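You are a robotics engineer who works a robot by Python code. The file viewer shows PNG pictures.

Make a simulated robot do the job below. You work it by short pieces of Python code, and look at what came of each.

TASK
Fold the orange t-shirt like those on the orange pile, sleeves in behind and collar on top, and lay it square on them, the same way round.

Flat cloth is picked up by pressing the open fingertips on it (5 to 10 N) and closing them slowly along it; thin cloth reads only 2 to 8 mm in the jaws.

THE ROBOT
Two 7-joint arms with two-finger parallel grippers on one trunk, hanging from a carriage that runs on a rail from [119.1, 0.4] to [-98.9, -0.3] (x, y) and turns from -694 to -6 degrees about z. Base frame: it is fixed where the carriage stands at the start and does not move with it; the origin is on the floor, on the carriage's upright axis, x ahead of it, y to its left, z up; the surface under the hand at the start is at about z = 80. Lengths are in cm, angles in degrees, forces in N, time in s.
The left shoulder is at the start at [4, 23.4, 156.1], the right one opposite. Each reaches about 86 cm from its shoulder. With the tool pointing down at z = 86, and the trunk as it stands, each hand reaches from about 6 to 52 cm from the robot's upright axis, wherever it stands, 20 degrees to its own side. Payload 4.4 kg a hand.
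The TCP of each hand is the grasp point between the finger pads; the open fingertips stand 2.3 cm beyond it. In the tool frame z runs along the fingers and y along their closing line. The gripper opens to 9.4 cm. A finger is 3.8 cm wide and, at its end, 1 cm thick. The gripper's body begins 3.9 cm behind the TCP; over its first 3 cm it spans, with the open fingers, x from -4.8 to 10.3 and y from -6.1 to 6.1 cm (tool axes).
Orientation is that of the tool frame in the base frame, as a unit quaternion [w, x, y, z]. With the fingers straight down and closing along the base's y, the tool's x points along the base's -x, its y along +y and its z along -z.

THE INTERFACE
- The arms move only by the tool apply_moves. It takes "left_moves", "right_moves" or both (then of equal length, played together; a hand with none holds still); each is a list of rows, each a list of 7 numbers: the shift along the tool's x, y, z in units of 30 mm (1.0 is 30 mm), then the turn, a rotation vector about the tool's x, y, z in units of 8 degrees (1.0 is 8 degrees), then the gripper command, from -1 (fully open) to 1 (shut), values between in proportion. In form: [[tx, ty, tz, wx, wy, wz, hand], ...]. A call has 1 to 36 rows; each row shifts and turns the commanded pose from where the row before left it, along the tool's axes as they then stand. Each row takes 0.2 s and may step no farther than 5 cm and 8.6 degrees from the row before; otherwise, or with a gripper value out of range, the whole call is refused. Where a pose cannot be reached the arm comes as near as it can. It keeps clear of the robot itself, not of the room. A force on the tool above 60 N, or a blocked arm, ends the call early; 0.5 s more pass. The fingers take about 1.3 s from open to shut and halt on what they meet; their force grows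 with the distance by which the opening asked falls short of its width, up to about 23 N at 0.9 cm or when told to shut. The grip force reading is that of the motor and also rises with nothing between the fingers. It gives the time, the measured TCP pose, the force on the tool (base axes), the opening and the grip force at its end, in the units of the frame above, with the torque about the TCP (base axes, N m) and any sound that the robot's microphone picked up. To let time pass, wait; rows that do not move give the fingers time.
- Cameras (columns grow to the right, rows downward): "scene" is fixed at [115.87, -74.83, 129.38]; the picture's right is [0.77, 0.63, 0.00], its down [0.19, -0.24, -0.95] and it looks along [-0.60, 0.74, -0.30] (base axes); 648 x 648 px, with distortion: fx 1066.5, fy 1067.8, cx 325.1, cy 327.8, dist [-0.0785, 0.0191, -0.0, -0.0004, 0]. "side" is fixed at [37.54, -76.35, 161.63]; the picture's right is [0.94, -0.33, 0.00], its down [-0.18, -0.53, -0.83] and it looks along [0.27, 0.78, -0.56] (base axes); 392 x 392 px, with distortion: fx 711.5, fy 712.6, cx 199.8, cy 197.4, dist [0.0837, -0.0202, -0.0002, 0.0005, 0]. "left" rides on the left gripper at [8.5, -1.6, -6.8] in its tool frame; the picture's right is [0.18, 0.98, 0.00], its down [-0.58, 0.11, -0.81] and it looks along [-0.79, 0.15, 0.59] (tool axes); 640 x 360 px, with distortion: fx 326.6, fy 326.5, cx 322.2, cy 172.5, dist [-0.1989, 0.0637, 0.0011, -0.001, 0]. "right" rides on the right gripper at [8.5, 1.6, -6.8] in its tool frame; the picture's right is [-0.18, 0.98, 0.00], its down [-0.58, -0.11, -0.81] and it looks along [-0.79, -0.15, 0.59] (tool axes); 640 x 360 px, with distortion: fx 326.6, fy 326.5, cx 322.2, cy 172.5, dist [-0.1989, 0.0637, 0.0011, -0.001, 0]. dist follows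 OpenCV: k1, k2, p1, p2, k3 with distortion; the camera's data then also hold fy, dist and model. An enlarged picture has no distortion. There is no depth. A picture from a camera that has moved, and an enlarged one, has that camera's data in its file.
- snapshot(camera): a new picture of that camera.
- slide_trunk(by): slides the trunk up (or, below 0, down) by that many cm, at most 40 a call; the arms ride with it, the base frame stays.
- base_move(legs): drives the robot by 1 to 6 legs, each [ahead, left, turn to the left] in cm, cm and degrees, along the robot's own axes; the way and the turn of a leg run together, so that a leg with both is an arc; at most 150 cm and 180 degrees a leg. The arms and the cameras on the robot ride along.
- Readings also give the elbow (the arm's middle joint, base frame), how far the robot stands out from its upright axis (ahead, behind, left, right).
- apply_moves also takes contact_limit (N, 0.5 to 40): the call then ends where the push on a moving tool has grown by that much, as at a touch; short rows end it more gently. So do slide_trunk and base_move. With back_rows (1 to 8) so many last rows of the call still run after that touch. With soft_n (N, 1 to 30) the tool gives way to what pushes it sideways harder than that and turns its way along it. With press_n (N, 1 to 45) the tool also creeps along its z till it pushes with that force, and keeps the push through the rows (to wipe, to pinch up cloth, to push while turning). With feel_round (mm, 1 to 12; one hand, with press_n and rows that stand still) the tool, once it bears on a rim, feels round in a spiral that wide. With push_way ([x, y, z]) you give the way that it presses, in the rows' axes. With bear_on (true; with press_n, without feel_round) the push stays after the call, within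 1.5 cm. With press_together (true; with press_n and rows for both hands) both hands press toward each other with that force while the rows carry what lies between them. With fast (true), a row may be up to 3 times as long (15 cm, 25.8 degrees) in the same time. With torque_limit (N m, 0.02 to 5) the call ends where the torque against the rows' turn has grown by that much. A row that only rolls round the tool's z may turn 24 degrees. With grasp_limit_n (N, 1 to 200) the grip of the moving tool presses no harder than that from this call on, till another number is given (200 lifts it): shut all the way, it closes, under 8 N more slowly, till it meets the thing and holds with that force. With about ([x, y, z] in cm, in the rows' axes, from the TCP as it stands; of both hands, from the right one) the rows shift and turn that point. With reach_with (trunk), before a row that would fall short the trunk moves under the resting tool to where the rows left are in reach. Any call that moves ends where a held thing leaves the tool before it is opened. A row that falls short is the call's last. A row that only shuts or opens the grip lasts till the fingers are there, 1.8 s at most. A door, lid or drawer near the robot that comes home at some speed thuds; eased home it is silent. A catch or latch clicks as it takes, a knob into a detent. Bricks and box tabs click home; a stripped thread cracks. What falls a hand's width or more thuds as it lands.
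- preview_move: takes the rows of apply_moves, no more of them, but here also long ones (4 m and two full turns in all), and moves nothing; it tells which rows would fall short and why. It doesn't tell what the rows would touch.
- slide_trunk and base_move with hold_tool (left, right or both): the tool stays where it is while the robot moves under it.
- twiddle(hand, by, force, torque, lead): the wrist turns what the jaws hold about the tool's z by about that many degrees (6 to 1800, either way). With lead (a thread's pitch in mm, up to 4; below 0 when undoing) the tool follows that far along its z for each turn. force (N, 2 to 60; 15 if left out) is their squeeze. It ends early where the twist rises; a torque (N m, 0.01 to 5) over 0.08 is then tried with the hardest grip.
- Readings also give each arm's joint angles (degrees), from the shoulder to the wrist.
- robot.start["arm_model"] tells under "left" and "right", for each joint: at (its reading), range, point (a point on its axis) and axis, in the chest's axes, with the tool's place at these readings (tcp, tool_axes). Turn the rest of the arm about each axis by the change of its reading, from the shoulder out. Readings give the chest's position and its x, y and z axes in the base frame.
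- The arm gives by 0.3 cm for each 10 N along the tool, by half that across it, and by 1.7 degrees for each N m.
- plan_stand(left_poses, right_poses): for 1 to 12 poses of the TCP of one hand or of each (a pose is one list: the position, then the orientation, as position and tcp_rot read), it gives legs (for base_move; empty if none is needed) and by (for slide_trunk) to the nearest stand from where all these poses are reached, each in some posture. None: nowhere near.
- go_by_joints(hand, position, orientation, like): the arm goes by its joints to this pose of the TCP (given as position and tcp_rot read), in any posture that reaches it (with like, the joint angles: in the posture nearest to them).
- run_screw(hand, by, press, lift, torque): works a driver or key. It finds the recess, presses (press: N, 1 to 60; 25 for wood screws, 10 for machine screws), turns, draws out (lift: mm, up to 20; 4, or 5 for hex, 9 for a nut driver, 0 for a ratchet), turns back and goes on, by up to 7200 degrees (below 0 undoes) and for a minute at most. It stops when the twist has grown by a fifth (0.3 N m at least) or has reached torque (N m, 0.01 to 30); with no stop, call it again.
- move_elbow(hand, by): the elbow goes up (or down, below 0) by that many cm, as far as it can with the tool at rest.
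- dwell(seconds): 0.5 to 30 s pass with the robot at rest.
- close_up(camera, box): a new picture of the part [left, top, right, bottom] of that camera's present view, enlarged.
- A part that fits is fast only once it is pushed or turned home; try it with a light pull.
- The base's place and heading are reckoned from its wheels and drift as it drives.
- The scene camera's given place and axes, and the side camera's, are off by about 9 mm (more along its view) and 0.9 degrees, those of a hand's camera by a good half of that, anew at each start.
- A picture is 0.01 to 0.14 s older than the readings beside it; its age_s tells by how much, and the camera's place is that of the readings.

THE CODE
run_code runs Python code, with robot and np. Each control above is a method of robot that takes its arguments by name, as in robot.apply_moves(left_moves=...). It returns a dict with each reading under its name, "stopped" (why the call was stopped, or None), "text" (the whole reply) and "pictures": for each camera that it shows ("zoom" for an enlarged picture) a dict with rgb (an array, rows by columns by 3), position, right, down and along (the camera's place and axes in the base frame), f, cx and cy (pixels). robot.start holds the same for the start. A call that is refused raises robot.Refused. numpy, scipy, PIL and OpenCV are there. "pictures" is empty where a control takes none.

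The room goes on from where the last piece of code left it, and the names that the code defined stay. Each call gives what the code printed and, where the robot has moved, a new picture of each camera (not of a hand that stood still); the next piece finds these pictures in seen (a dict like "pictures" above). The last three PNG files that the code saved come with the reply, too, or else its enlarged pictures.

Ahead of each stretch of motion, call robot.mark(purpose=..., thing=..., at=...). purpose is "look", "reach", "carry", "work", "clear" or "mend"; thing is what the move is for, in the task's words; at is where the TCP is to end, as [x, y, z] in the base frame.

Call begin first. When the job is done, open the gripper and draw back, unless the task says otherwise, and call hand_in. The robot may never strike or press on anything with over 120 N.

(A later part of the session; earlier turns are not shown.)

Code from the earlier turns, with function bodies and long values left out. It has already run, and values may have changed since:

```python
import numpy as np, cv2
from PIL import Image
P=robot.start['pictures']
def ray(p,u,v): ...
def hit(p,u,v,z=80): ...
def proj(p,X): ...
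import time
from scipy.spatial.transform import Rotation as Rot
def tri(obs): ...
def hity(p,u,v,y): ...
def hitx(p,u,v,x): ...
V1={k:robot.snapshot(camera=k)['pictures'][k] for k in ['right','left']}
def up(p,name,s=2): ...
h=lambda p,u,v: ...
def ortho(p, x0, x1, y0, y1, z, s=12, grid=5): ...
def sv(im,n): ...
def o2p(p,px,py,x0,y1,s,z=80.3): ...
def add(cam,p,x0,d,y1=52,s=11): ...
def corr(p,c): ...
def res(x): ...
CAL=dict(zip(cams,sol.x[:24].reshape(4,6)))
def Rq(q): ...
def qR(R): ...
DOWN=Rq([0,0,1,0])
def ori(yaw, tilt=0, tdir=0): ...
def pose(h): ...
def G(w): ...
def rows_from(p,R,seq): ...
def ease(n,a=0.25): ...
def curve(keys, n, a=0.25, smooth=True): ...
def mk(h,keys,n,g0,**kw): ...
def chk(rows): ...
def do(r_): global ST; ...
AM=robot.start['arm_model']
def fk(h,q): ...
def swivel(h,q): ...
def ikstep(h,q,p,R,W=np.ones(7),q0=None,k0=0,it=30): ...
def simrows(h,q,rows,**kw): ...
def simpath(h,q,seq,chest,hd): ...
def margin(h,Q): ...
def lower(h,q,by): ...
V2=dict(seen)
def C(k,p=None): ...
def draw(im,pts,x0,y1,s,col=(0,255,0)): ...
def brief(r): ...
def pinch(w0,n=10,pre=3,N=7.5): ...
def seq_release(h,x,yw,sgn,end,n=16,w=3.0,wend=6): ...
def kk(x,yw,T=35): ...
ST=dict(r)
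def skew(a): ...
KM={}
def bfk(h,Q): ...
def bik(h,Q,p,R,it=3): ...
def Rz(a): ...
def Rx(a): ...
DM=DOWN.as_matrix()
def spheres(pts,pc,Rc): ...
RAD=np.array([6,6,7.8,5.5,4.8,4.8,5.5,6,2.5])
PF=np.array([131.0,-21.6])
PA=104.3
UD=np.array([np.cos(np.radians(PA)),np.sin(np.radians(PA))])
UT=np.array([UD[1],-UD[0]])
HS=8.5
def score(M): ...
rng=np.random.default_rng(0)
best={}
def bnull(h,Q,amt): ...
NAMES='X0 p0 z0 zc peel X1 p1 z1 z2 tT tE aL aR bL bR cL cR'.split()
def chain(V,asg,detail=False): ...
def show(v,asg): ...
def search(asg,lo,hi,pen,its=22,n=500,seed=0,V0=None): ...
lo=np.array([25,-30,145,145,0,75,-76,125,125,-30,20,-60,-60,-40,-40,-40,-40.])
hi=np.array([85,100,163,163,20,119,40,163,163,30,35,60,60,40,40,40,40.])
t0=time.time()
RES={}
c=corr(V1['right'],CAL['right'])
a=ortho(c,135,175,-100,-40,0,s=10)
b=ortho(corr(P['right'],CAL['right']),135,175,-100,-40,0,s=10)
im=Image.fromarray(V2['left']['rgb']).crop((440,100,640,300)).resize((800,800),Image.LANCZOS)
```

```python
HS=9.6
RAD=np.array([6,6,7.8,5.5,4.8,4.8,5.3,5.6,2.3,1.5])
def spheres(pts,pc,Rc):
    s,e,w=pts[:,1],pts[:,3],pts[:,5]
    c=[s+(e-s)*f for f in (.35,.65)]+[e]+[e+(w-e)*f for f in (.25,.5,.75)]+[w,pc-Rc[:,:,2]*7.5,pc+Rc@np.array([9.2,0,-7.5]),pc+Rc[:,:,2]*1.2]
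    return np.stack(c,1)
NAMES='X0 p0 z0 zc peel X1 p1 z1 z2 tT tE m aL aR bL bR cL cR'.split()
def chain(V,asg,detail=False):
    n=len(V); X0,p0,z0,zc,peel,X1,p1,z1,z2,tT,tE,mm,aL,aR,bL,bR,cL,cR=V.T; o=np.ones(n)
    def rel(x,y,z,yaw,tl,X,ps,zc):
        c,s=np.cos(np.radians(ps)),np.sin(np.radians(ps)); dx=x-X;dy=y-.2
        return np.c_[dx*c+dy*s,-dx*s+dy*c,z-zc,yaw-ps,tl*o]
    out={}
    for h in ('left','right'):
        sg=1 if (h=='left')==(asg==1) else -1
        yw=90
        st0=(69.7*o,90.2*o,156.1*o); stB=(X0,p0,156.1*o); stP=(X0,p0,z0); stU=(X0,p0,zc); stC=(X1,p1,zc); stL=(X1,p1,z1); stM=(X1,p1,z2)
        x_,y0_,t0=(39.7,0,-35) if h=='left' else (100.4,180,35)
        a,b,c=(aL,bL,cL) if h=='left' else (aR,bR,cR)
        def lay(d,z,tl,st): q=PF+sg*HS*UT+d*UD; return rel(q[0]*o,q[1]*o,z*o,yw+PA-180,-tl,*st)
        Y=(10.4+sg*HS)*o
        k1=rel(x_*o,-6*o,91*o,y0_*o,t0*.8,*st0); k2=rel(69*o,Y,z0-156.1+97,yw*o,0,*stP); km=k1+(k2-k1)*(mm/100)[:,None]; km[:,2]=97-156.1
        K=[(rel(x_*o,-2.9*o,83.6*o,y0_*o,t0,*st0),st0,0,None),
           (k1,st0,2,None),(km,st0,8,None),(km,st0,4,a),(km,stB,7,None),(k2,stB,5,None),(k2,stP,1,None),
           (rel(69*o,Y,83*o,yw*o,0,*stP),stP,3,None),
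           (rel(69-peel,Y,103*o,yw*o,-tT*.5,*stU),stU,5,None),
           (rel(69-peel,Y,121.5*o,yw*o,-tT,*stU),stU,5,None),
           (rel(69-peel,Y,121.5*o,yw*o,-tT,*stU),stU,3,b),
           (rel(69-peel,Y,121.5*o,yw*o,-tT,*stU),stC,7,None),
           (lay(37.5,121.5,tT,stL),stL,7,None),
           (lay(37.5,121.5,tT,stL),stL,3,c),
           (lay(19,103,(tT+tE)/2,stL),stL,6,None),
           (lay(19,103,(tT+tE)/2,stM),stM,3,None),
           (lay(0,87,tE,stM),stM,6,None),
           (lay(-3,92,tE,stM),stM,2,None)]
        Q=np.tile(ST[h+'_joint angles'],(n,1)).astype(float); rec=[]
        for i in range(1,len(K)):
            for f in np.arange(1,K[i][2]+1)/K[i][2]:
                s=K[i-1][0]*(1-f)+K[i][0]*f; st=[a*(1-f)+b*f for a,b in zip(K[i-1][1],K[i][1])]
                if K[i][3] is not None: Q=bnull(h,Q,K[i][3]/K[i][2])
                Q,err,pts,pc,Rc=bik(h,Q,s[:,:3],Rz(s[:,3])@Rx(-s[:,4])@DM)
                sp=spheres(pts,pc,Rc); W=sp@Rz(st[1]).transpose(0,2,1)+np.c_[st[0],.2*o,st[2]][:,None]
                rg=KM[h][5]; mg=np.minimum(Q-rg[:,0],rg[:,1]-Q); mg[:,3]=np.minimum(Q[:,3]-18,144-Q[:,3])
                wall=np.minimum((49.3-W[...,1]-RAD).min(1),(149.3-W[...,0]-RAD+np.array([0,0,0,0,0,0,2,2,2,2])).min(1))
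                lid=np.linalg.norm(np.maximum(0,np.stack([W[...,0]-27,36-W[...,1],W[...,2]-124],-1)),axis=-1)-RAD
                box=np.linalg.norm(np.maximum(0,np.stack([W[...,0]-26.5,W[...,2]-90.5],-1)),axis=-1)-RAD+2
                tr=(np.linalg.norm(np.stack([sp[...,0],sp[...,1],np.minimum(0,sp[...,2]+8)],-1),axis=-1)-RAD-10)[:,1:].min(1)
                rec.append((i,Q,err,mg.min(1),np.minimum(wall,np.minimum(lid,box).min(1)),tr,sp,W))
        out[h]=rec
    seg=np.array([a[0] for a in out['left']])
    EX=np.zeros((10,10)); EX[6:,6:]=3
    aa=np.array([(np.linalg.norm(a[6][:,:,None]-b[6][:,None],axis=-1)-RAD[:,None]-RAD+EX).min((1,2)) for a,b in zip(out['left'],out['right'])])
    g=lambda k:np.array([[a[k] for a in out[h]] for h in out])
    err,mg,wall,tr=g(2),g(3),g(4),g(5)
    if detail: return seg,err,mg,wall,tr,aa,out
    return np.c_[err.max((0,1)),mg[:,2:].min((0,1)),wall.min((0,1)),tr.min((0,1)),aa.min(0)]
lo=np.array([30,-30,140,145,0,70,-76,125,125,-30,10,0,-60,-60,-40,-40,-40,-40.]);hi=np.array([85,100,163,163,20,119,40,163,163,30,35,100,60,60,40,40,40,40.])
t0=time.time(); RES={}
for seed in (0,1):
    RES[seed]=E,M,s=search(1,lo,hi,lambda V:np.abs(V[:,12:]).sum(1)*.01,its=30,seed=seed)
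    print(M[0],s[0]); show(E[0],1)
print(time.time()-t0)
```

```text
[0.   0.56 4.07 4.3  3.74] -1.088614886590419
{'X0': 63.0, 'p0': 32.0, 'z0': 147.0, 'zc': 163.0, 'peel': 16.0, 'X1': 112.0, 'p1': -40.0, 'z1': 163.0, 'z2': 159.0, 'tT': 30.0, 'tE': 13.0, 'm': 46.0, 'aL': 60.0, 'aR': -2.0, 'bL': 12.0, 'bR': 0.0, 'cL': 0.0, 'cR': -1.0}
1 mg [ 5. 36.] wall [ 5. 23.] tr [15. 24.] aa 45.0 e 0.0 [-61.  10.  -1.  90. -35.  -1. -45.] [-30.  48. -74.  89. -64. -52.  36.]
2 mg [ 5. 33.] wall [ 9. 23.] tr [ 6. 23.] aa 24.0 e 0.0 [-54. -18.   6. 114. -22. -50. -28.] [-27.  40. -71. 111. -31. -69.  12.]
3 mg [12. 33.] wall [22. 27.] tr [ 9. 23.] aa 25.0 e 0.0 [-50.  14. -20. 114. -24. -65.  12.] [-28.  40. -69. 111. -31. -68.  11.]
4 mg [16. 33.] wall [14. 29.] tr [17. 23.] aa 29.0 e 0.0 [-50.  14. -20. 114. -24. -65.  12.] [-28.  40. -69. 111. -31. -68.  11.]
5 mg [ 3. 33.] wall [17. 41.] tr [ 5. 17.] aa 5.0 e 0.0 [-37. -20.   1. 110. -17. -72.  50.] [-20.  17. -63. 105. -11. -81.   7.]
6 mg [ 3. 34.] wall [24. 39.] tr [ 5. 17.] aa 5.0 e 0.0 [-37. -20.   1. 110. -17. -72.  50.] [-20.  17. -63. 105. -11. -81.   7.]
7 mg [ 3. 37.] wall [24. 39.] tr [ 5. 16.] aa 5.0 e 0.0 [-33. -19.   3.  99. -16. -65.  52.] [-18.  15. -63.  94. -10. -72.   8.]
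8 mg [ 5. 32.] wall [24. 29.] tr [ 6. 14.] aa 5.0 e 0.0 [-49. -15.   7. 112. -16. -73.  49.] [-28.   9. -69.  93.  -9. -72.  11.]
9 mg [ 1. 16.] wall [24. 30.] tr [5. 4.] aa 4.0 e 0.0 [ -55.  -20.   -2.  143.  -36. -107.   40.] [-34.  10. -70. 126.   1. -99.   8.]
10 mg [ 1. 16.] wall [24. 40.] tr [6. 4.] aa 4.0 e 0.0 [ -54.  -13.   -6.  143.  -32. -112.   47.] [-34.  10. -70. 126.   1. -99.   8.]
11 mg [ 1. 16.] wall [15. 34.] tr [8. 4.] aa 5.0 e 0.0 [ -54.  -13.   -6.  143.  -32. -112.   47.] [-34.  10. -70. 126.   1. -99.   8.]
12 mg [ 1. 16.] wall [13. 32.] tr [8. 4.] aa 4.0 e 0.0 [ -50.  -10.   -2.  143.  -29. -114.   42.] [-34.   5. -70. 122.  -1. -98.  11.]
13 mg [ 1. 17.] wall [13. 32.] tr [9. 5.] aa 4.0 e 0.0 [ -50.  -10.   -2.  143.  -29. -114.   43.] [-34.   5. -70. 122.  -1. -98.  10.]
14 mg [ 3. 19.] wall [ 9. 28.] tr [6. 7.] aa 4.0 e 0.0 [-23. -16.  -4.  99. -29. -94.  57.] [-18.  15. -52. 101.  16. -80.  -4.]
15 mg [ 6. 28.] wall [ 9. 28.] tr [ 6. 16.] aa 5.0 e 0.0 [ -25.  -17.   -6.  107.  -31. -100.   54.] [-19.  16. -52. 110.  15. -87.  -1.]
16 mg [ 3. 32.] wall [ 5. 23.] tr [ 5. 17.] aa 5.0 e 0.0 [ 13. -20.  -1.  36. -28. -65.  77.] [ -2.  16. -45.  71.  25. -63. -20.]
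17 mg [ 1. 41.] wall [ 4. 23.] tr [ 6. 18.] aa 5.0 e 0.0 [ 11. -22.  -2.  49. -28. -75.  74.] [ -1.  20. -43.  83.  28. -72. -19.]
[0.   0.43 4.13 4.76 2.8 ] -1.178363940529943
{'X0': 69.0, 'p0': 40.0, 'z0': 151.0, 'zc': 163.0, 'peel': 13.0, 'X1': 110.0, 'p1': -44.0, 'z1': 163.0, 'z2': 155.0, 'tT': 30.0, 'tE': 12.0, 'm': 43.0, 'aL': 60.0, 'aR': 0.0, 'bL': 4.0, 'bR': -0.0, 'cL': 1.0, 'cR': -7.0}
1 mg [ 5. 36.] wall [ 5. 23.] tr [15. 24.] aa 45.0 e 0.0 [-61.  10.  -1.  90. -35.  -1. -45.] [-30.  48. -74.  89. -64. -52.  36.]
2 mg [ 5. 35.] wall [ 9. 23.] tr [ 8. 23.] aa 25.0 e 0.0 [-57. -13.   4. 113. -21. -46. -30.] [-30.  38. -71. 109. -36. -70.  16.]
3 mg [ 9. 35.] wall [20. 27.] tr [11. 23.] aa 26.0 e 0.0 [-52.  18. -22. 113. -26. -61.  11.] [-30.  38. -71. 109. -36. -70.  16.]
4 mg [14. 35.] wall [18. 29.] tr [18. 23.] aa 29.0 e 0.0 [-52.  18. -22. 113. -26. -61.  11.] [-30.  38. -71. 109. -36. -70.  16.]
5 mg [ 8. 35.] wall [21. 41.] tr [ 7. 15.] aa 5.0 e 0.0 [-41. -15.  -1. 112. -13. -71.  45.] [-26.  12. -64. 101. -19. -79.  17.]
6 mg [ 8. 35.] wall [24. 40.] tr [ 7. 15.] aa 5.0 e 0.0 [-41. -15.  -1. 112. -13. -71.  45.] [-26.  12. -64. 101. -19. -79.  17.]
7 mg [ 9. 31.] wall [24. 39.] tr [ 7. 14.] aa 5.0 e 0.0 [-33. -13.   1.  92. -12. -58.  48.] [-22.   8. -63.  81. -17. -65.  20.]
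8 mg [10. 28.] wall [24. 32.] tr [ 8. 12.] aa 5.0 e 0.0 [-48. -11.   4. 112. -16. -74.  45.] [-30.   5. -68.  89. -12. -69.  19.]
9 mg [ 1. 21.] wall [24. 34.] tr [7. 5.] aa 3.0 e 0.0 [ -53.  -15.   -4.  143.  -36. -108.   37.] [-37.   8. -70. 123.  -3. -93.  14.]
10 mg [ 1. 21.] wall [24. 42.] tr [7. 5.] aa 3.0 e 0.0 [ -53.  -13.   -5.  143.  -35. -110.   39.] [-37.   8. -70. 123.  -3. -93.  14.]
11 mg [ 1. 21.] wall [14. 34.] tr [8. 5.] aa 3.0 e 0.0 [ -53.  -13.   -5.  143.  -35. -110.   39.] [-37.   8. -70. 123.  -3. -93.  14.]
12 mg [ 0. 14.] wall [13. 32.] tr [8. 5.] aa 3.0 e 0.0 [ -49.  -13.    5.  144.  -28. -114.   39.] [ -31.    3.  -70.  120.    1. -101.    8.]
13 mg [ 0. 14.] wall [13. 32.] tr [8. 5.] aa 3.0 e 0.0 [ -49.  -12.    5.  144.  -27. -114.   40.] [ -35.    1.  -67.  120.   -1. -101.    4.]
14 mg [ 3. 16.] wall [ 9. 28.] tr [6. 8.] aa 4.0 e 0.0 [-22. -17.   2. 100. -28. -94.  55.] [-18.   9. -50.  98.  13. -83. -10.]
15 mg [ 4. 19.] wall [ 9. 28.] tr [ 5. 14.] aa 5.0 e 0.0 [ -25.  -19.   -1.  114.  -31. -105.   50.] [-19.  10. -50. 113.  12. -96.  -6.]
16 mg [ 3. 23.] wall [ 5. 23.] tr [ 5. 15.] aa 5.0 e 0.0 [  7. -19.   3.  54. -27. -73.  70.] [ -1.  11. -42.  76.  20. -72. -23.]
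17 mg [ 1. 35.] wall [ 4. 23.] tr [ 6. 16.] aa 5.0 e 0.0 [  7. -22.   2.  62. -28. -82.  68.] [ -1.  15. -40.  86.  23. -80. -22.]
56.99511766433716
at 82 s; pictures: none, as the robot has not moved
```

```python
lo=np.array([30,-30,135,145,0,70,-76,125,120,-30,10,0,-30,-60,-40,-40,-40,-40.]);hi=np.array([85,100,163,163,20,98,40,163,163,30,35,100,120,60,80,40,60,40.])
t0=time.time(); RES={}
for asg,seed in ((1,0),(1,1),(2,0)):
    RES[asg,seed]=E,M,s=search(asg,lo,hi,lambda V:np.abs(V[:,12:]).sum(1)*.004,its=36,seed=seed)
    print(asg,M[0],s[0]); show(E[0],asg)
print(time.time()-t0)
```

```text
1 [0.01 3.88 4.25 4.5  4.37] 0.18819119068423507
{'X0': 73.0, 'p0': 81.0, 'z0': 137.0, 'zc': 163.0, 'peel': 4.0, 'X1': 98.0, 'p1': -25.0, 'z1': 163.0, 'z2': 150.0, 'tT': -3.0, 'tE': 10.0, 'm': 61.0, 'aL': 102.0, 'aR': 7.0, 'bL': -0.0, 'bR': 2.0, 'cL': -0.0, 'cR': 1.0}
1 mg [ 5. 36.] wall [ 5. 23.] tr [15. 24.] aa 45.0 e 0.0 [-61.  10.  -1.  90. -35.  -1. -45.] [-30.  48. -74.  89. -64. -52.  36.]
2 mg [ 4. 33.] wall [10. 24.] tr [ 5. 18.] aa 11.0 e 0.0 [-48. -19.  -1. 112. -25. -58. -31.] [-33.  23. -62. 107. -30. -78.  31.]
3 mg [18. 34.] wall [27. 35.] tr [10. 18.] aa 13.0 e 0.0 [-24.  30. -52. 112. -13. -80.  31.] [-30.  24. -67. 107. -28. -80.  35.]
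4 mg [32. 35.] wall [28. 34.] tr [20. 19.] aa 16.0 e 0.0 [-24.  30. -52. 112. -13. -80.  31.] [-30.  24. -67. 107. -28. -80.  35.]
5 mg [31. 27.] wall [24. 37.] tr [15. 12.] aa 5.0 e 0.0 [-19.  10. -38. 104.  -4. -83.  49.] [-31.   4. -59.  97. -25. -77.  52.]
6 mg [32. 27.] wall [15. 39.] tr [15. 12.] aa 5.0 e 0.0 [-19.  10. -38. 104.  -4. -83.  49.] [-31.   4. -59.  97. -25. -77.  52.]
7 mg [23. 28.] wall [15. 39.] tr [15. 12.] aa 5.0 e 0.0 [-20.  11. -38. 114.  -4. -92.  49.] [-33.   5. -61. 106. -26. -85.  50.]
8 mg [26. 21.] wall [18. 38.] tr [15. 10.] aa 5.0 e 0.0 [-21.  15. -35. 106.   1. -79.  47.] [-29.  -2. -61.  88. -28. -77.  55.]
9 mg [ 4. 10.] wall [24. 41.] tr [13.  5.] aa 4.0 e 0.0 [ -21.   15.  -35.  139.    2. -111.   47.] [ -37.   -4.  -70.  117.  -39. -105.   46.]
10 mg [4. 9.] wall [24. 43.] tr [13.  5.] aa 5.0 e 0.0 [ -21.   15.  -34.  139.    2. -111.   47.] [ -36.   -3.  -71.  117.  -38. -106.   47.]
11 mg [4. 9.] wall [ 9. 34.] tr [13.  5.] aa 5.0 e 0.0 [ -21.   15.  -34.  139.    2. -111.   47.] [ -36.   -3.  -71.  117.  -38. -106.   47.]
12 mg [4. 4.] wall [ 4. 31.] tr [14.  5.] aa 4.0 e 0.0 [ -26.   21.    2.  136.   22. -106.   54.] [ -19.  -16.  -71.  103.  -27. -111.   21.]
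13 mg [8. 4.] wall [ 4. 31.] tr [19.  5.] aa 5.0 e 0.0 [ -26.   21.    2.  136.   22. -107.   54.] [ -18.  -16.  -71.  103.  -27. -111.   21.]
14 mg [11.  8.] wall [ 7. 29.] tr [14.  6.] aa 5.0 e 0.0 [ -2.   4. -20.  88.   1. -88.  60.] [ -9.   2. -49.  91.  -2. -83.   9.]
15 mg [4. 8.] wall [10. 29.] tr [14. 12.] aa 5.0 e 0.0 [  -2.    5.  -19.  111.    2. -111.   60.] [ -10.    1.  -50.  115.   -4. -107.    9.]
16 mg [ 7. 13.] wall [ 5. 24.] tr [10. 13.] aa 5.0 e 0.0 [ 31. -16. -24.  29.  -4. -72.  70.] [  0.  12. -32.  84.  20. -80. -11.]
17 mg [ 6. 27.] wall [ 4. 23.] tr [10. 17.] aa 5.0 e 0.0 [ 31. -17. -25.  37.  -5. -82.  70.] [  1.  15. -30.  93.  23. -88. -10.]
1 [ 0.   -0.14  4.26  6.39  3.47] -0.7781224050662441
{'X0': 85.0, 'p0': 55.0, 'z0': 150.0, 'zc': 163.0, 'peel': 4.0, 'X1': 98.0, 'p1': -68.0, 'z1': 163.0, 'z2': 152.0, 'tT': 30.0, 'tE': 10.0, 'm': 77.0, 'aL': 67.0, 'aR': 7.0, 'bL': -0.0, 'bR': -0.0, 'cL': 4.0, 'cR': 4.0}
1 mg [ 5. 36.] wall [ 5. 23.] tr [15. 24.] aa 45.0 e 0.0 [-61.  10.  -1.  90. -35.  -1. -45.] [-30.  48. -74.  89. -64. -52.  36.]
2 mg [ 5. 30.] wall [ 9. 24.] tr [ 7. 13.] aa 6.0 e 0.0 [-49. -17.  15. 115.  -6. -62. -14.] [-35.   7. -68.  92. -37. -77.  28.]
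3 mg [14. 30.] wall [19. 38.] tr [10. 13.] aa 9.0 e 0.0 [-49.  19. -15. 115.  -5. -66.  33.] [-32.   8. -72.  92. -34. -79.  31.]
4 mg [17. 31.] wall [21. 39.] tr [18. 13.] aa 14.0 e 0.0 [-49.  19. -15. 115.  -5. -66.  33.] [-32.   8. -72.  92. -34. -79.  31.]
5 mg [17. 17.] wall [24. 40.] tr [16.  8.] aa 5.0 e 0.0 [-48.  10.  -6. 115.   2. -67.  46.] [-32.  -6. -70.  79. -33. -75.  41.]
6 mg [18. 17.] wall [24. 40.] tr [16.  8.] aa 5.0 e 0.0 [-48.  10.  -6. 115.   2. -67.  46.] [-32.  -6. -70.  79. -33. -75.  41.]
7 mg [20. 13.] wall [24. 39.] tr [15.  7.] aa 5.0 e 0.0 [-41.   9.  -7.  98.   2. -56.  45.] [-26. -10. -68.  59. -32. -62.  47.]
8 mg [20. 14.] wall [24. 39.] tr [15.  7.] aa 5.0 e 0.0 [-46.   8.  -6. 112.  -9. -76.  48.] [-31.  -6. -69.  77. -20. -63.  36.]
9 mg [ 0. 19.] wall [24. 42.] tr [15.  7.] aa 3.0 e 0.0 [ -50.    8.  -10.  144.  -24. -115.   42.] [-40.  -1. -73. 112. -12. -83.  28.]
10 mg [ 0. 22.] wall [24. 42.] tr [15.  7.] aa 3.0 e 0.0 [ -50.    8.  -10.  144.  -24. -115.   42.] [-40.  -1. -73. 112. -12. -83.  28.]
11 mg [ 0. 22.] wall [ 6. 27.] tr [15.  7.] aa 3.0 e 0.0 [ -50.    8.  -10.  144.  -24. -115.   42.] [-40.  -1. -73. 112. -12. -83.  28.]
12 mg [-0.  4.] wall [ 9. 30.] tr [12.  6.] aa 4.0 e 0.0 [ -54.   -5.   31.  140.    6. -115.   55.] [ -21.  -11.  -77.  103.    7. -111.   -3.]
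13 mg [0. 4.] wall [ 9. 32.] tr [12.  6.] aa 5.0 e 0.0 [ -55.   -3.   30.  140.    7. -115.   58.] [ -19.  -10.  -78.  103.   10. -111.   -1.]
14 mg [2. 7.] wall [ 9. 28.] tr [12.  7.] aa 5.0 e 0.0 [-25.  -1.  17. 102.  -2. -97.  65.] [  0. -10. -65.  72.  15. -87. -18.]
15 mg [ 0. 10.] wall [ 9. 28.] tr [12.  8.] aa 5.0 e 0.0 [ -27.   -0.   19.  123.   -0. -115.   64.] [  -1.   -9.  -66.   93.   15. -105.  -12.]
16 mg [4. 7.] wall [ 5. 24.] tr [13.  8.] aa 5.0 e 0.0 [  0.   0.  13.  74.  -3. -84.  69.] [ 20. -16. -58.  41.  19. -70. -31.]
17 mg [22.  9.] wall [ 4. 23.] tr [14.  8.] aa 5.0 e 0.0 [  2.  -0.  13.  81.  -4. -93.  69.] [ 21. -13. -56.  53.  20. -80. -30.]
2 [ 0.   -1.29  3.27  4.61  1.72] -2.311153525112938
{'X0': 68.0, 'p0': 99.0, 'z0': 155.0, 'zc': 163.0, 'peel': 18.0, 'X1': 98.0, 'p1': -25.0, 'z1': 163.0, 'z2': 150.0, 'tT': 13.0, 'tE': 10.0, 'm': 33.0, 'aL': 76.0, 'aR': 47.0, 'bL': 12.0, 'bR': 39.0, 'cL': 58.0, 'cR': 34.0}
1 mg [ 5. 36.] wall [ 5. 23.] tr [15. 24.] aa 45.0 e 0.0 [-61.  10.  -1.  90. -35.  -1. -45.] [-30.  48. -74.  89. -64. -52.  36.]
2 mg [ 0. 32.] wall [ 9. 23.] tr [11. 24.] aa 29.0 e 0.0 [-66.  -5.  -6. 109. -31. -29. -42.] [-28.  42. -64. 112. -29. -71.  25.]
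3 mg [ 1. 32.] wall [21. 24.] tr [14. 24.] aa 29.0 e 0.0 [-52.  27. -39. 109. -43. -55.   6.] [ -3.  45. -96. 112. -23. -81.  44.]
4 mg [14. 32.] wall [21. 24.] tr [20. 25.] aa 29.0 e 0.0 [-52.  27. -39. 109. -43. -55.   6.] [ -3.  45. -96. 112. -23. -81.  44.]
5 mg [15. 29.] wall [25. 24.] tr [ 9. 18.] aa 5.0 e 0.0 [-48.  -8. -34. 101. -33. -65.  26.] [ -0.  19. -64. 101.   8. -84.  74.]
6 mg [15. 31.] wall [41. 24.] tr [ 9. 18.] aa 5.0 e 0.0 [-48.  -8. -34. 101. -33. -65.  26.] [ -0.  19. -64. 101.   8. -84.  74.]
7 mg [13. 34.] wall [38. 24.] tr [ 8. 15.] aa 5.0 e 0.0 [-34. -10. -29.  70. -33. -47.  35.] [  2.  11. -65.  70.   7. -61.  71.]
8 mg [17. 19.] wall [28. 24.] tr [ 9. 10.] aa 5.0 e 0.0 [-48.   9. -23. 112. -19. -67.  20.] [  6.  -4. -67.  78.   5. -78.  75.]
9 mg [-1. 11.] wall [29. 24.] tr [ 6. 11.] aa 5.0 e 0.0 [-60.   7. -30. 145. -34. -91.  13.] [   6.   -4.  -65.  110.    7. -104.   77.]
10 mg [-1. 12.] wall [38. 18.] tr [ 6. 12.] aa 5.0 e 0.0 [-56.  13. -34. 145. -33. -96.  20.] [ 25.   2. -82. 110.  25. -98.  99.]
11 mg [-1. 17.] wall [ 3. 19.] tr [ 6. 14.] aa 5.0 e 0.0 [-56.  13. -34. 145. -33. -96.  20.] [ 25.   2. -82. 110.  25. -98.  99.]
12 mg [-1.  0.] wall [ 5. 14.] tr [7. 7.] aa 3.0 e 0.0 [ -50.   -8.  -17.  144.  -28. -104.   41.] [ 38. -23. -88.  73.  45. -85.  53.]
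13 mg [-1. -1.] wall [ 3. 14.] tr [10.  8.] aa 5.0 e 0.0 [ -35.   21.  -36.  144.   -9. -116.   78.] [  54.  -24. -104.   73.   64.  -72.   63.]
14 mg [1. 2.] wall [ 6. 10.] tr [11. 10.] aa 4.0 e 0.0 [-13.   0. -41.  93. -10. -94.  80.] [  46.  -10. -109.   53.   67.  -53.   35.]
15 mg [-1. 16.] wall [20. 10.] tr [11. 14.] aa 5.0 e 0.0 [ -14.   -0.  -43.  116.  -13. -116.   78.] [  58.   -3. -105.   80.   67.  -65.   50.]
16 mg [ 1. 20.] wall [23.  5.] tr [ 5. 15.] aa 3.0 e 0.0 [ 12. -22. -39.  45. -10. -79.  86.] [  47.   -1. -103.   38.   80.  -50.    5.]
17 mg [-1. 26.] wall [23.  4.] tr [ 5. 17.] aa 2.0 e 0.0 [ 14. -24. -39.  51. -11. -87.  85.] [  53.    7. -103.   53.   79.  -53.   11.]
101.49888038635254
at 82 s; pictures: none, as the robot has not moved
```

```python
NAMES='peel X1 p1 z1 z2 dm tT tE aL aR cL cR dp'.split()
QS={'left':[-19,10,-38,104,-4,-83,49.],'right':[-31,4,-59,97,-25,-77,52.]}
XP=69.6
def chain(V,asg=1,detail=False):
    n=len(V); peel,X1,p1,z1,z2,dm,tT,tE,aL,aR,cL,cR,dp=V.T; o=np.ones(n)
    def rel(x,y,z,yaw,tl,X,ps,zc):
        c,s=np.cos(np.radians(ps)),np.sin(np.radians(ps)); dx=x-X;dy=y-.2
        return np.c_[dx*c+dy*s,-dx*s+dy*c,z-zc,yaw-ps,tl*o]
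    out={}
    for h in ('left','right'):
        sg=1 if h=='left' else -1; yw=90
        stP=(69.7*o,90.2*o,156.1*o); stU=(69.7*o,90.2*o,163*o); stC=(X1,p1,163*o); stL=(X1,p1,z1); stM=(X1,p1+dp,z2)
        a,c=(aL,cL) if h=='left' else (aR,cR)
        def lay(d,z,tl,st): q=PF+sg*HS*UT+np.outer(d*o,UD); return rel(q[:,0],q[:,1],z*o,yw+PA-180,-tl,*st)
        Y=(10.4+sg*HS)*o; k2=rel(XP*o,Y,94*o,yw*o,0,*stP); tm=tE+(tT-tE)*dm/38
        K=[(k2,stP,0,None),(k2,stP,5,a),
           (rel(XP*o,Y,83*o,yw*o,0,*stP),stP,3,None),
           (rel(XP-peel,Y,103*o,yw*o,-tT*.5,*stP),stP,5,None),
           (rel(XP-peel,Y,121*o,yw*o,-tT,*stU),stU,4,None),
           (rel(XP-peel,Y,121*o,yw*o,-tT,*stU),stC,12,None),
           (lay(38,121,tT,stL),stL,6,None),
           (lay(38,121,tT,stL),stL,3,c),
           (lay(dm,84.5+dm,tm,stL),stL,7,None),
           (lay(dm,84.5+dm,tm,stM),stM,4,None),
           (lay(0,87.5,tE,stM),stM,5,None),
           (lay(-3,92,tE,stM),stM,2,None)]
        Q=bik(h,np.tile(QS[h],(n,1)),k2[:,:3],Rz(k2[:,3])@DM,it=8)[0]; rec=[]
        for i in range(1,len(K)):
            for f in np.arange(1,K[i][2]+1)/K[i][2]:
                s=K[i-1][0]*(1-f)+K[i][0]*f; st=[a*(1-f)+b*f for a,b in zip(K[i-1][1],K[i][1])]
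                if K[i][3] is not None: Q=bnull(h,Q,K[i][3]/K[i][2])
                Q,err,pts,pc,Rc=bik(h,Q,s[:,:3],Rz(s[:,3])@Rx(-s[:,4])@DM)
                if i==1 and f<1: continue
                sp=spheres(pts,pc,Rc); W=sp@Rz(st[1]).transpose(0,2,1)+np.c_[st[0],.2*o,st[2]][:,None]
                rg=KM[h][5]; mg=np.minimum(Q-rg[:,0],rg[:,1]-Q); mg[:,3]=np.minimum(Q[:,3]-18,146-Q[:,3])
                wall=np.minimum((49.3-W[...,1]-RAD).min(1),(149.3-W[...,0]-RAD+np.array([0,0,0,0,0,0,3,3,3,3])).min(1))
                lid=np.linalg.norm(np.maximum(0,np.stack([W[...,0]-27,36-W[...,1],W[...,2]-124],-1)),axis=-1)-RAD
                tr=(np.linalg.norm(np.stack([sp[...,0],sp[...,1],np.minimum(0,sp[...,2]+8)],-1),axis=-1)-RAD-10)[:,1:].min(1)
                rec.append((i,Q,err,mg.min(1),np.minimum(wall,lid.min(1)),tr,sp,W))
        out[h]=rec
    seg=np.array([a[0] for a in out['left']])
    EX=np.zeros((10,10)); EX[6:,6:]=3
    aa=np.array([(np.linalg.norm(a[6][:,:,None]-b[6][:,None],axis=-1)-RAD[:,None]-RAD+EX).min((1,2)) for a,b in zip(out['left'],out['right'])])
    g=lambda k:np.array([[a[k] for a in out[h]] for h in out])
    err,mg,wall,tr=g(2),g(3),g(4),g(5)
    if detail: return seg,err,mg,wall,tr,aa,out
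    return np.c_[err.max((0,1)),mg.min((0,1)),wall.min((0,1)),tr.min((0,1)),aa.min(0)]
RES={}
for name,lo,hi in (('noturn',[12,70,-60,140,120,5,-20,20,-40,-40,-30,-30,0],[22,110,20,163,163,25,30,30,60,60,40,40,0.01]),('turn',[12,70,-60,140,120,5,-20,20,-40,-40,-30,-30,-50],[22,110,30,163,163,25,30,30,60,60,40,40,0.01])):
    RES[name]=E,M,s=search(1,np.array(lo,float),np.array(hi,float),lambda V:np.abs(V[:,10:12]).sum(1)*.01,its=36)
    print(name,M[0],s[0]); show(E[0],1)
```

```text
noturn [0.   4.37 3.6  4.2  2.54] 0.31639540313229997
{'peel': 12.0, 'X1': 96.0, 'p1': -26.0, 'z1': 163.0, 'z2': 146.0, 'dm': 11.0, 'tT': -3.0, 'tE': 20.0, 'aL': 0.0, 'aR': 6.0, 'cL': -0.0, 'cR': -0.0, 'dp': 0.0}
1 mg [26. 32.] wall [24. 43.] tr [12. 14.] aa 5.0 e 0.0 [-12.   3. -45.  90.  -7. -80.  46.] [-30.   9. -57.  96. -21. -73.  61.]
2 mg [21. 26.] wall [24. 43.] tr [11. 12.] aa 5.0 e 0.0 [ -6.  -2. -45.  61.  -7. -59.  48.] [-22.   3. -55.  68. -20. -54.  66.]
3 mg [24. 17.] wall [24. 41.] tr [12.  8.] aa 3.0 e 0.0 [-18.  19. -37. 118.   4. -91.  41.] [-31.  -6. -64.  96. -31. -88.  61.]
4 mg [ 4. 10.] wall [24. 41.] tr [14.  5.] aa 3.0 e 0.0 [ -16.   18.  -36.  137.    7. -111.   42.] [ -34.   -9.  -70.  111.  -38. -105.   56.]
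5 mg [ 4. 10.] wall [ 8. 31.] tr [14.  5.] aa 3.0 e 0.0 [ -16.   18.  -36.  137.    7. -111.   42.] [ -34.   -9.  -70.  111.  -38. -105.   56.]
6 mg [6. 4.] wall [ 4. 30.] tr [16.  4.] aa 3.0 e 0.0 [ -25.   23.    3.  134.   25. -105.   55.] [ -15.  -17.  -71.  100.  -24. -111.   22.]
7 mg [10.  4.] wall [ 4. 30.] tr [20.  4.] aa 5.0 e 0.0 [ -25.   23.    3.  134.   25. -105.   55.] [ -16.  -17.  -71.  100.  -24. -111.   22.]
8 mg [12. 10.] wall [ 7. 27.] tr [12.  6.] aa 5.0 e 0.0 [ 19.  -6. -25.  44.  -3. -75.  66.] [  0.   4. -41.  72.  17. -70.  -5.]
9 mg [ 4. 15.] wall [ 8. 27.] tr [12. 14.] aa 5.0 e 0.0 [  12.   -2.  -25.   87.   -3. -111.   64.] [  -3.    8.  -40.  108.   18. -100.    4.]
10 mg [ 6. 17.] wall [ 5. 24.] tr [10. 15.] aa 5.0 e 0.0 [ 36. -17. -26.  27.  -5. -85.  71.] [  4.  13. -31.  88.  32. -88. -12.]
11 mg [ 4. 20.] wall [ 5. 23.] tr [10. 17.] aa 5.0 e 0.0 [ 38. -19. -25.  31.  -4. -92.  71.] [  5.  15. -28.  94.  35. -95. -11.]
turn [0.   9.03 4.59 5.53 3.87] 1.9773199610292786
{'peel': 12.0, 'X1': 110.0, 'p1': 7.0, 'z1': 163.0, 'z2': 152.0, 'dm': 15.0, 'tT': -7.0, 'tE': 20.0, 'aL': 8.0, 'aR': -5.0, 'cL': -0.0, 'cR': -0.0, 'dp': -41.0}
1 mg [28. 29.] wall [24. 43.] tr [13. 13.] aa 5.0 e 0.0 [-10.   5. -50.  90.  -4. -80.  50.] [-34.   6. -50.  96. -23. -70.  55.]
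2 mg [22. 24.] wall [24. 43.] tr [11. 11.] aa 5.0 e 0.0 [ -4.  -1. -49.  61.  -4. -59.  51.] [-25.   1. -49.  68. -23. -52.  61.]
3 mg [26. 13.] wall [24. 41.] tr [13.  7.] aa 4.0 e 0.0 [-15.  23. -41. 118.   9. -89.  46.] [-35. -10. -59.  95. -37. -86.  56.]
4 mg [ 9. 11.] wall [24. 41.] tr [15.  6.] aa 4.0 e 0.0 [ -14.   23.  -38.  137.   14. -106.   48.] [ -40.  -12.  -66.  110.  -46. -104.   50.]
5 mg [ 9. 11.] wall [ 5. 30.] tr [15.  6.] aa 4.0 e 0.0 [ -14.   23.  -38.  137.   14. -106.   48.] [ -40.  -12.  -66.  110.  -46. -104.   50.]
6 mg [9. 9.] wall [ 5. 29.] tr [15.  6.] aa 5.0 e 0.0 [ -13.   24.  -31.  136.   18. -105.   51.] [ -35.  -13.  -65.  109.  -43. -106.   42.]
7 mg [10.  9.] wall [ 5. 29.] tr [18.  6.] aa 5.0 e 0.0 [ -13.   24.  -31.  136.   18. -105.   51.] [ -35.  -13.  -65.  109.  -43. -106.   42.]
8 mg [11. 14.] wall [ 7. 28.] tr [8. 7.] aa 5.0 e 0.0 [  4. -11. -52.  63.  -8. -83.  62.] [-31.  20. -40. 102.   2. -61.  34.]
9 mg [10. 23.] wall [10. 28.] tr [10. 17.] aa 4.0 e 0.0 [ -12.    6.  -30.  109.   -3. -105.   79.] [-14.  19. -56. 117.   8. -92.   9.]
10 mg [11. 27.] wall [ 5. 24.] tr [ 9. 18.] aa 5.0 e 0.0 [ 15. -12. -31.  49.  -5. -88.  83.] [ -2.  23. -45.  87.  36. -74. -13.]
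11 mg [ 9. 35.] wall [ 5. 23.] tr [ 9. 20.] aa 5.0 e 0.0 [ 17. -14. -31.  54.  -5. -95.  83.] [ -1.  27. -42.  95.  40. -80. -12.]
at 82 s; pictures: none, as the robot has not moved
```

```python
W2=7.0
L=seq_release('left',39.7,0,-1,[([43,-1,93],ori(8,10,-90),G(5.5)),([47,6,94],ori(15),G(W2))],n=22)
Rr=seq_release('right',100.4,180,-1,[([92,-4,93],ori(160,12,-90),G(6)),([69.7,0.6,92],ori(90),G(W2))],n=22)
print(chk(L),chk(Rr),robot.preview_move(left_moves=L,right_moves=Rr)['text'])
for h_,rows in (('left',L),('right',Rr)):
    Q=simrows(h_,ST[h_+'_joint angles'],rows); print(h_,Q[-1],margin(h_,Q))
print(np.round(np.array(L)[:10,:3]*3,2))
```

```text
(np.float64(1.4620146143429884), np.float64(2.8497144835357324)) (np.float64(2.8553920561828354), np.float64(5.982829653936992)) every row is in reach
left [-42.62  21.38 -21.04 108.59   0.45 -61.95 -45.82] [  6.  24. 126.  35. 128.  53. 116.]
right [-29.71   7.48 -53.33  91.87 -20.7  -68.94  59.11] [ 36.  30.  71.  41.  88.  46. 113.]
[[ 0.    0.    0.  ]
 [ 0.   -0.17 -0.36]
 [ 0.   -0.28 -0.68]
 [ 0.   -0.29 -0.97]
 [ 0.   -0.05 -1.15]
 [ 0.    0.49 -1.04]
 [ 0.    0.74 -1.26]
 [ 0.    0.64 -1.16]
 [-0.03  0.41 -0.67]
 [-0.26  0.57 -0.4 ]]
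at 82 s; pictures: scene, side
```

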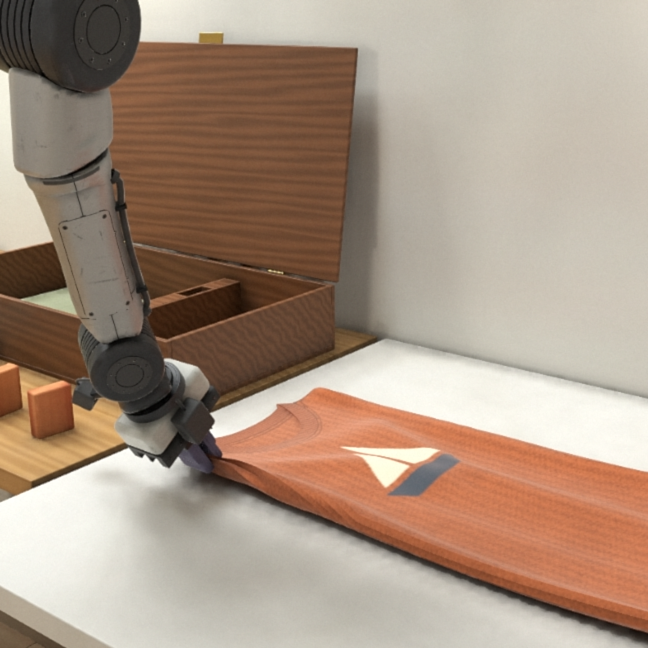

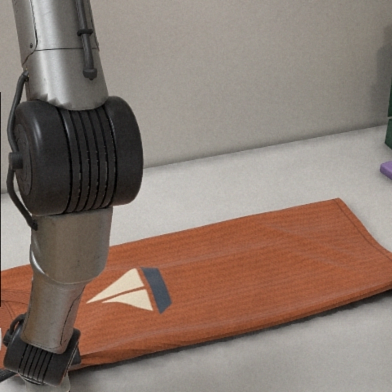

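```python
for name,mid in (('a',[([43,0,93],ori(5,10,-90),G(5.5)),([52,17,94],ori(30),G(W2))]),('b',[([40,4,94],ori(0,5,-90),G(5.5)),([44,22,95],ori(10),G(W2))]),('c',[([41,2,93],ori(25,10,-90),G(5.5)),([50,14,94],ori(90),G(W2))]),('d',[([41,2,93],ori(0,10,-90),G(5.5)),([64,20,93],ori(10),G(W2))])):
    L2=seq_release('left',39.7,0,-1,mid+[([69.7,19.8,92],ori(90),G(W2))],n=28)
    Q=simrows('left',ST['left_joint angles'],L2); print(name,chk(L2),Q[-1],margin('left',Q),swivel('left',Q[-1]))
print(swivel('left',[-11,4,-48,90,-5,-80,48]))
```

```text
a (np.float64(3.081575119012951), np.float64(5.732152939273092)) [-24.3  -23.29 -10.72  85.01 -28.21 -65.97  12.73] [  7.  -0. 126.  37. 128.  40. 116.] (np.float64(-7.377756218058277), np.float64(21.19769367523208))
b (np.float64(3.921196163878932), np.float64(6.721175494394844)) [-22.18 -17.41 -17.95  84.26 -24.09 -68.96  19.99] [  6.   6. 121.  36. 128.  38. 116.] (np.float64(2.632286584136834), np.float64(21.017736900527236))
c (np.float64(3.2276230169692655), np.float64(6.615599959237049)) [-24.91 -23.46 -10.42  85.61 -28.31 -65.8   12.19] [  6.  -0. 133.  36. 128.  44. 116.] (np.float64(-7.852246083992373), np.float64(21.342056734620392))
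d (np.float64(4.379310855785278), np.float64(7.519501008331393)) [-24.28 -22.55 -11.96  84.66 -27.94 -66.1   14.11] [  7.   0. 114.  38. 128.  39. 116.] (np.float64(-5.838029437244828), np.float64(21.11446783654965))
(np.float64(42.079291211177335), np.float64(22.379832982083062))
at 82 s; pictures: none, as the robot has not moved
```

```python
robot.mark(purpose='clear',thing='orange t-shirt, near fold',at=[47,6,94])
r=robot.apply_moves(left_moves=L,right_moves=Rr); ST=dict(r); brief(r)
ch=np.array(ST['chest position']); Rc=Rot.from_matrix(np.array(ST['chest axes']).T)
tgt=np.array([69.7,19.9,92]); qL=ikstep('left',[-11,4,-48,90,-5,-80,48],Rc.inv().apply(tgt-ch),Rc.inv()*ori(90)); print(qL)
q0=np.array(ST['left_joint angles']); QQ=q0+(qL-q0)*np.linspace(0,1,11)[:,None]
pc,Rm,pts,_=bfk('left',QQ); spL=spheres(pts,pc,Rm); pr,Rr_,ptr,_=bfk('right',np.array([ST['right_joint angles']])); spR=spheres(ptr,pr,Rr_)
print(Rc.apply(pc)+ch,(np.linalg.norm(spL[:,:,None]-spR[:,None],axis=-1)-RAD[:,None]-RAD).min((1,2)))
ims=[ortho(C(k),25,110,-15,40,zz,s=12) for k,zz in (('scene',81.3),('side',81.3))]
sv(np.vstack(ims),'a.png')
```

```text
t 88.1 stop None
  left [47.0, 5.96, 93.98] F [-1.3, -2.5, -1.1] w 6.98 0.1 elb [33.5, -17.7, 128.3] q [-42.9, 21.7, -21.5, 108.9, -0.1, -61.7, -45.3]
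  right [69.81, 0.67, 91.96] F [1.2, -1.8, 1.2] w 6.9 0.0 elb [95.6, -13.1, 122.9] q [-30.4, 7.5, -53.7, 91.5, -21.7, -68.4, 60.2]
[-10.09   3.46 -47.62  85.88  -5.27 -76.56  48.6 ]
[[47.06  5.91 93.98]
 [49.33  6.98 93.08]
 [51.65  8.16 92.33]
 [54.    9.44 91.73]
 [56.36 10.79 91.31]
 [58.71 12.21 91.04]
 [61.03 13.68 90.93]
 [63.3  15.19 90.98]
 [65.51 16.74 91.18]
 [67.65 18.31 91.52]
 [69.7  19.9  92.  ]] [12.16 10.3   8.6   7.12  5.95  5.19  4.88  3.86  2.01  1.35  2.15]
at 88 s; pictures: scene, right, left, side, a.png
```

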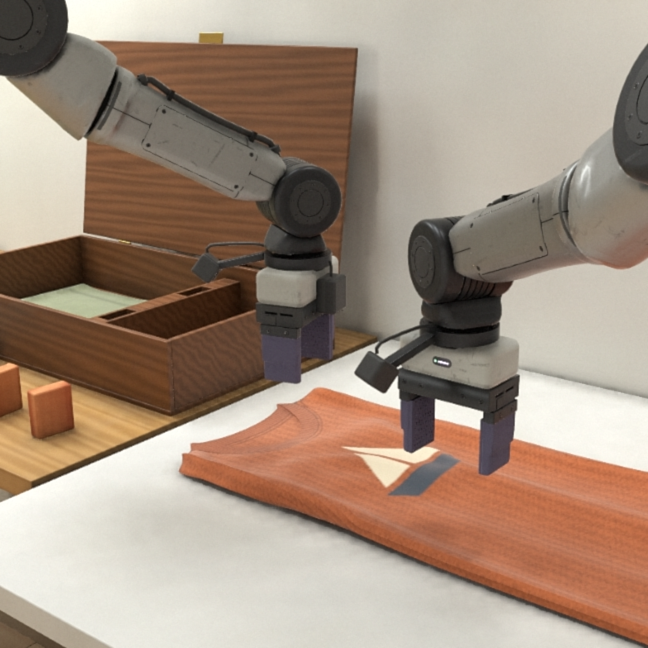

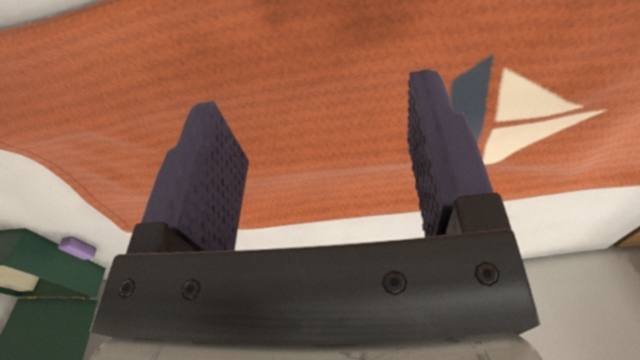

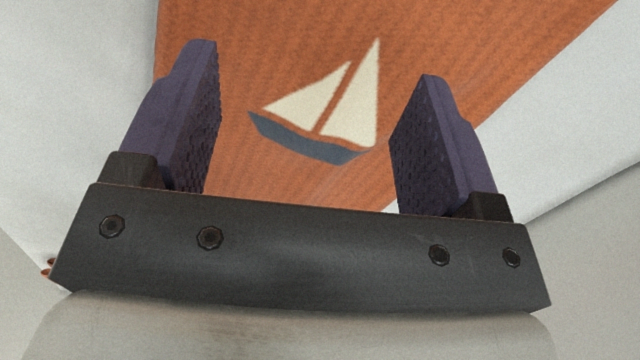

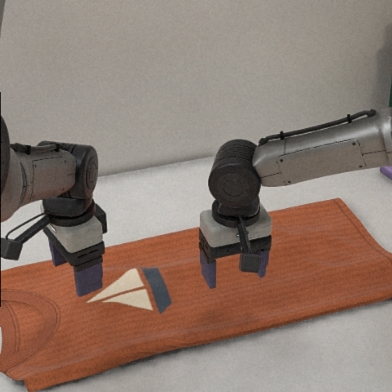

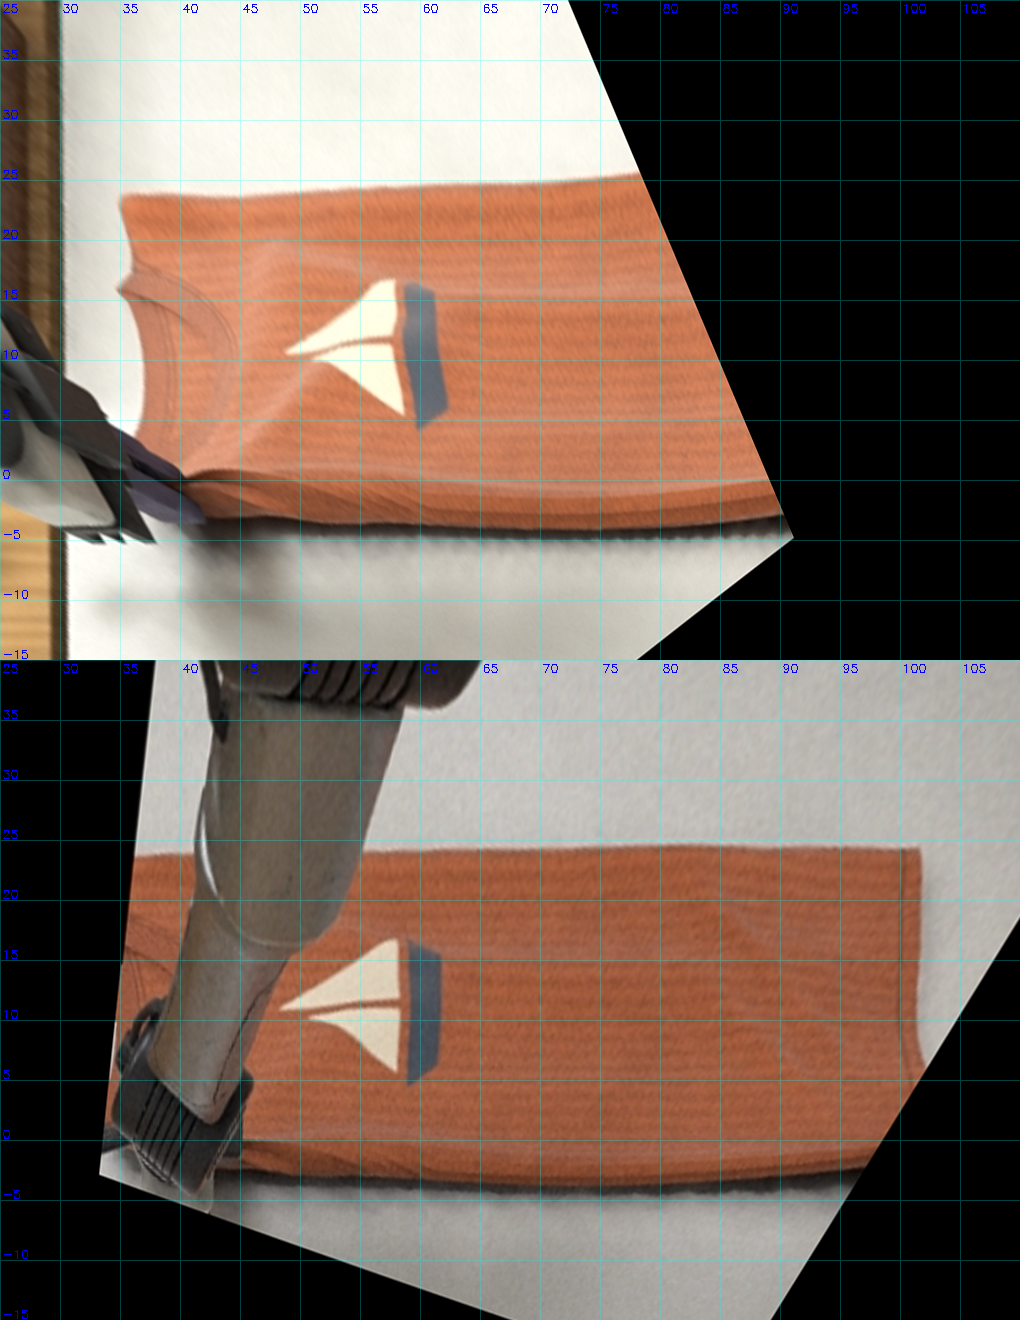

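```python
ims=[ortho(C(k),25,110,-15,35,zz,s=10) for k,zz in (('scene',81.0),('side',81.0),('right',81.0))]
sv(np.vstack(ims),'a.png')
robot.mark(purpose='reach',thing='orange t-shirt, cross fold line',at=[69.7,21,91])
try:
    r=robot.go_by_joints(hand='left',position=[69.7,21.0,91],orientation=qR(ori(90)),like=[-8.5,3.5,-48,83,-4.5,-75,48.6]); ST=dict(r); brief(r)
except robot.Refused as e: print('refused',e)
```

```text
t 90.7 stop None
  left [69.7, 21.0, 90.97] F [-1.4, -1.9, 0.7] w 6.98 0.1 elb [47.0, 0.5, 118.7] q [-8.9, 2.4, -46.5, 82.5, -5.0, -74.7, 47.5]
  right [69.77, 0.65, 91.96] F [0.9, -2.0, 1.3] w 6.9 0.0 elb [95.5, -13.1, 122.9] q [-30.4, 7.4, -53.7, 91.4, -21.8, -68.4, 60.3]
at 91 s; pictures: scene, left, side, a.png
```

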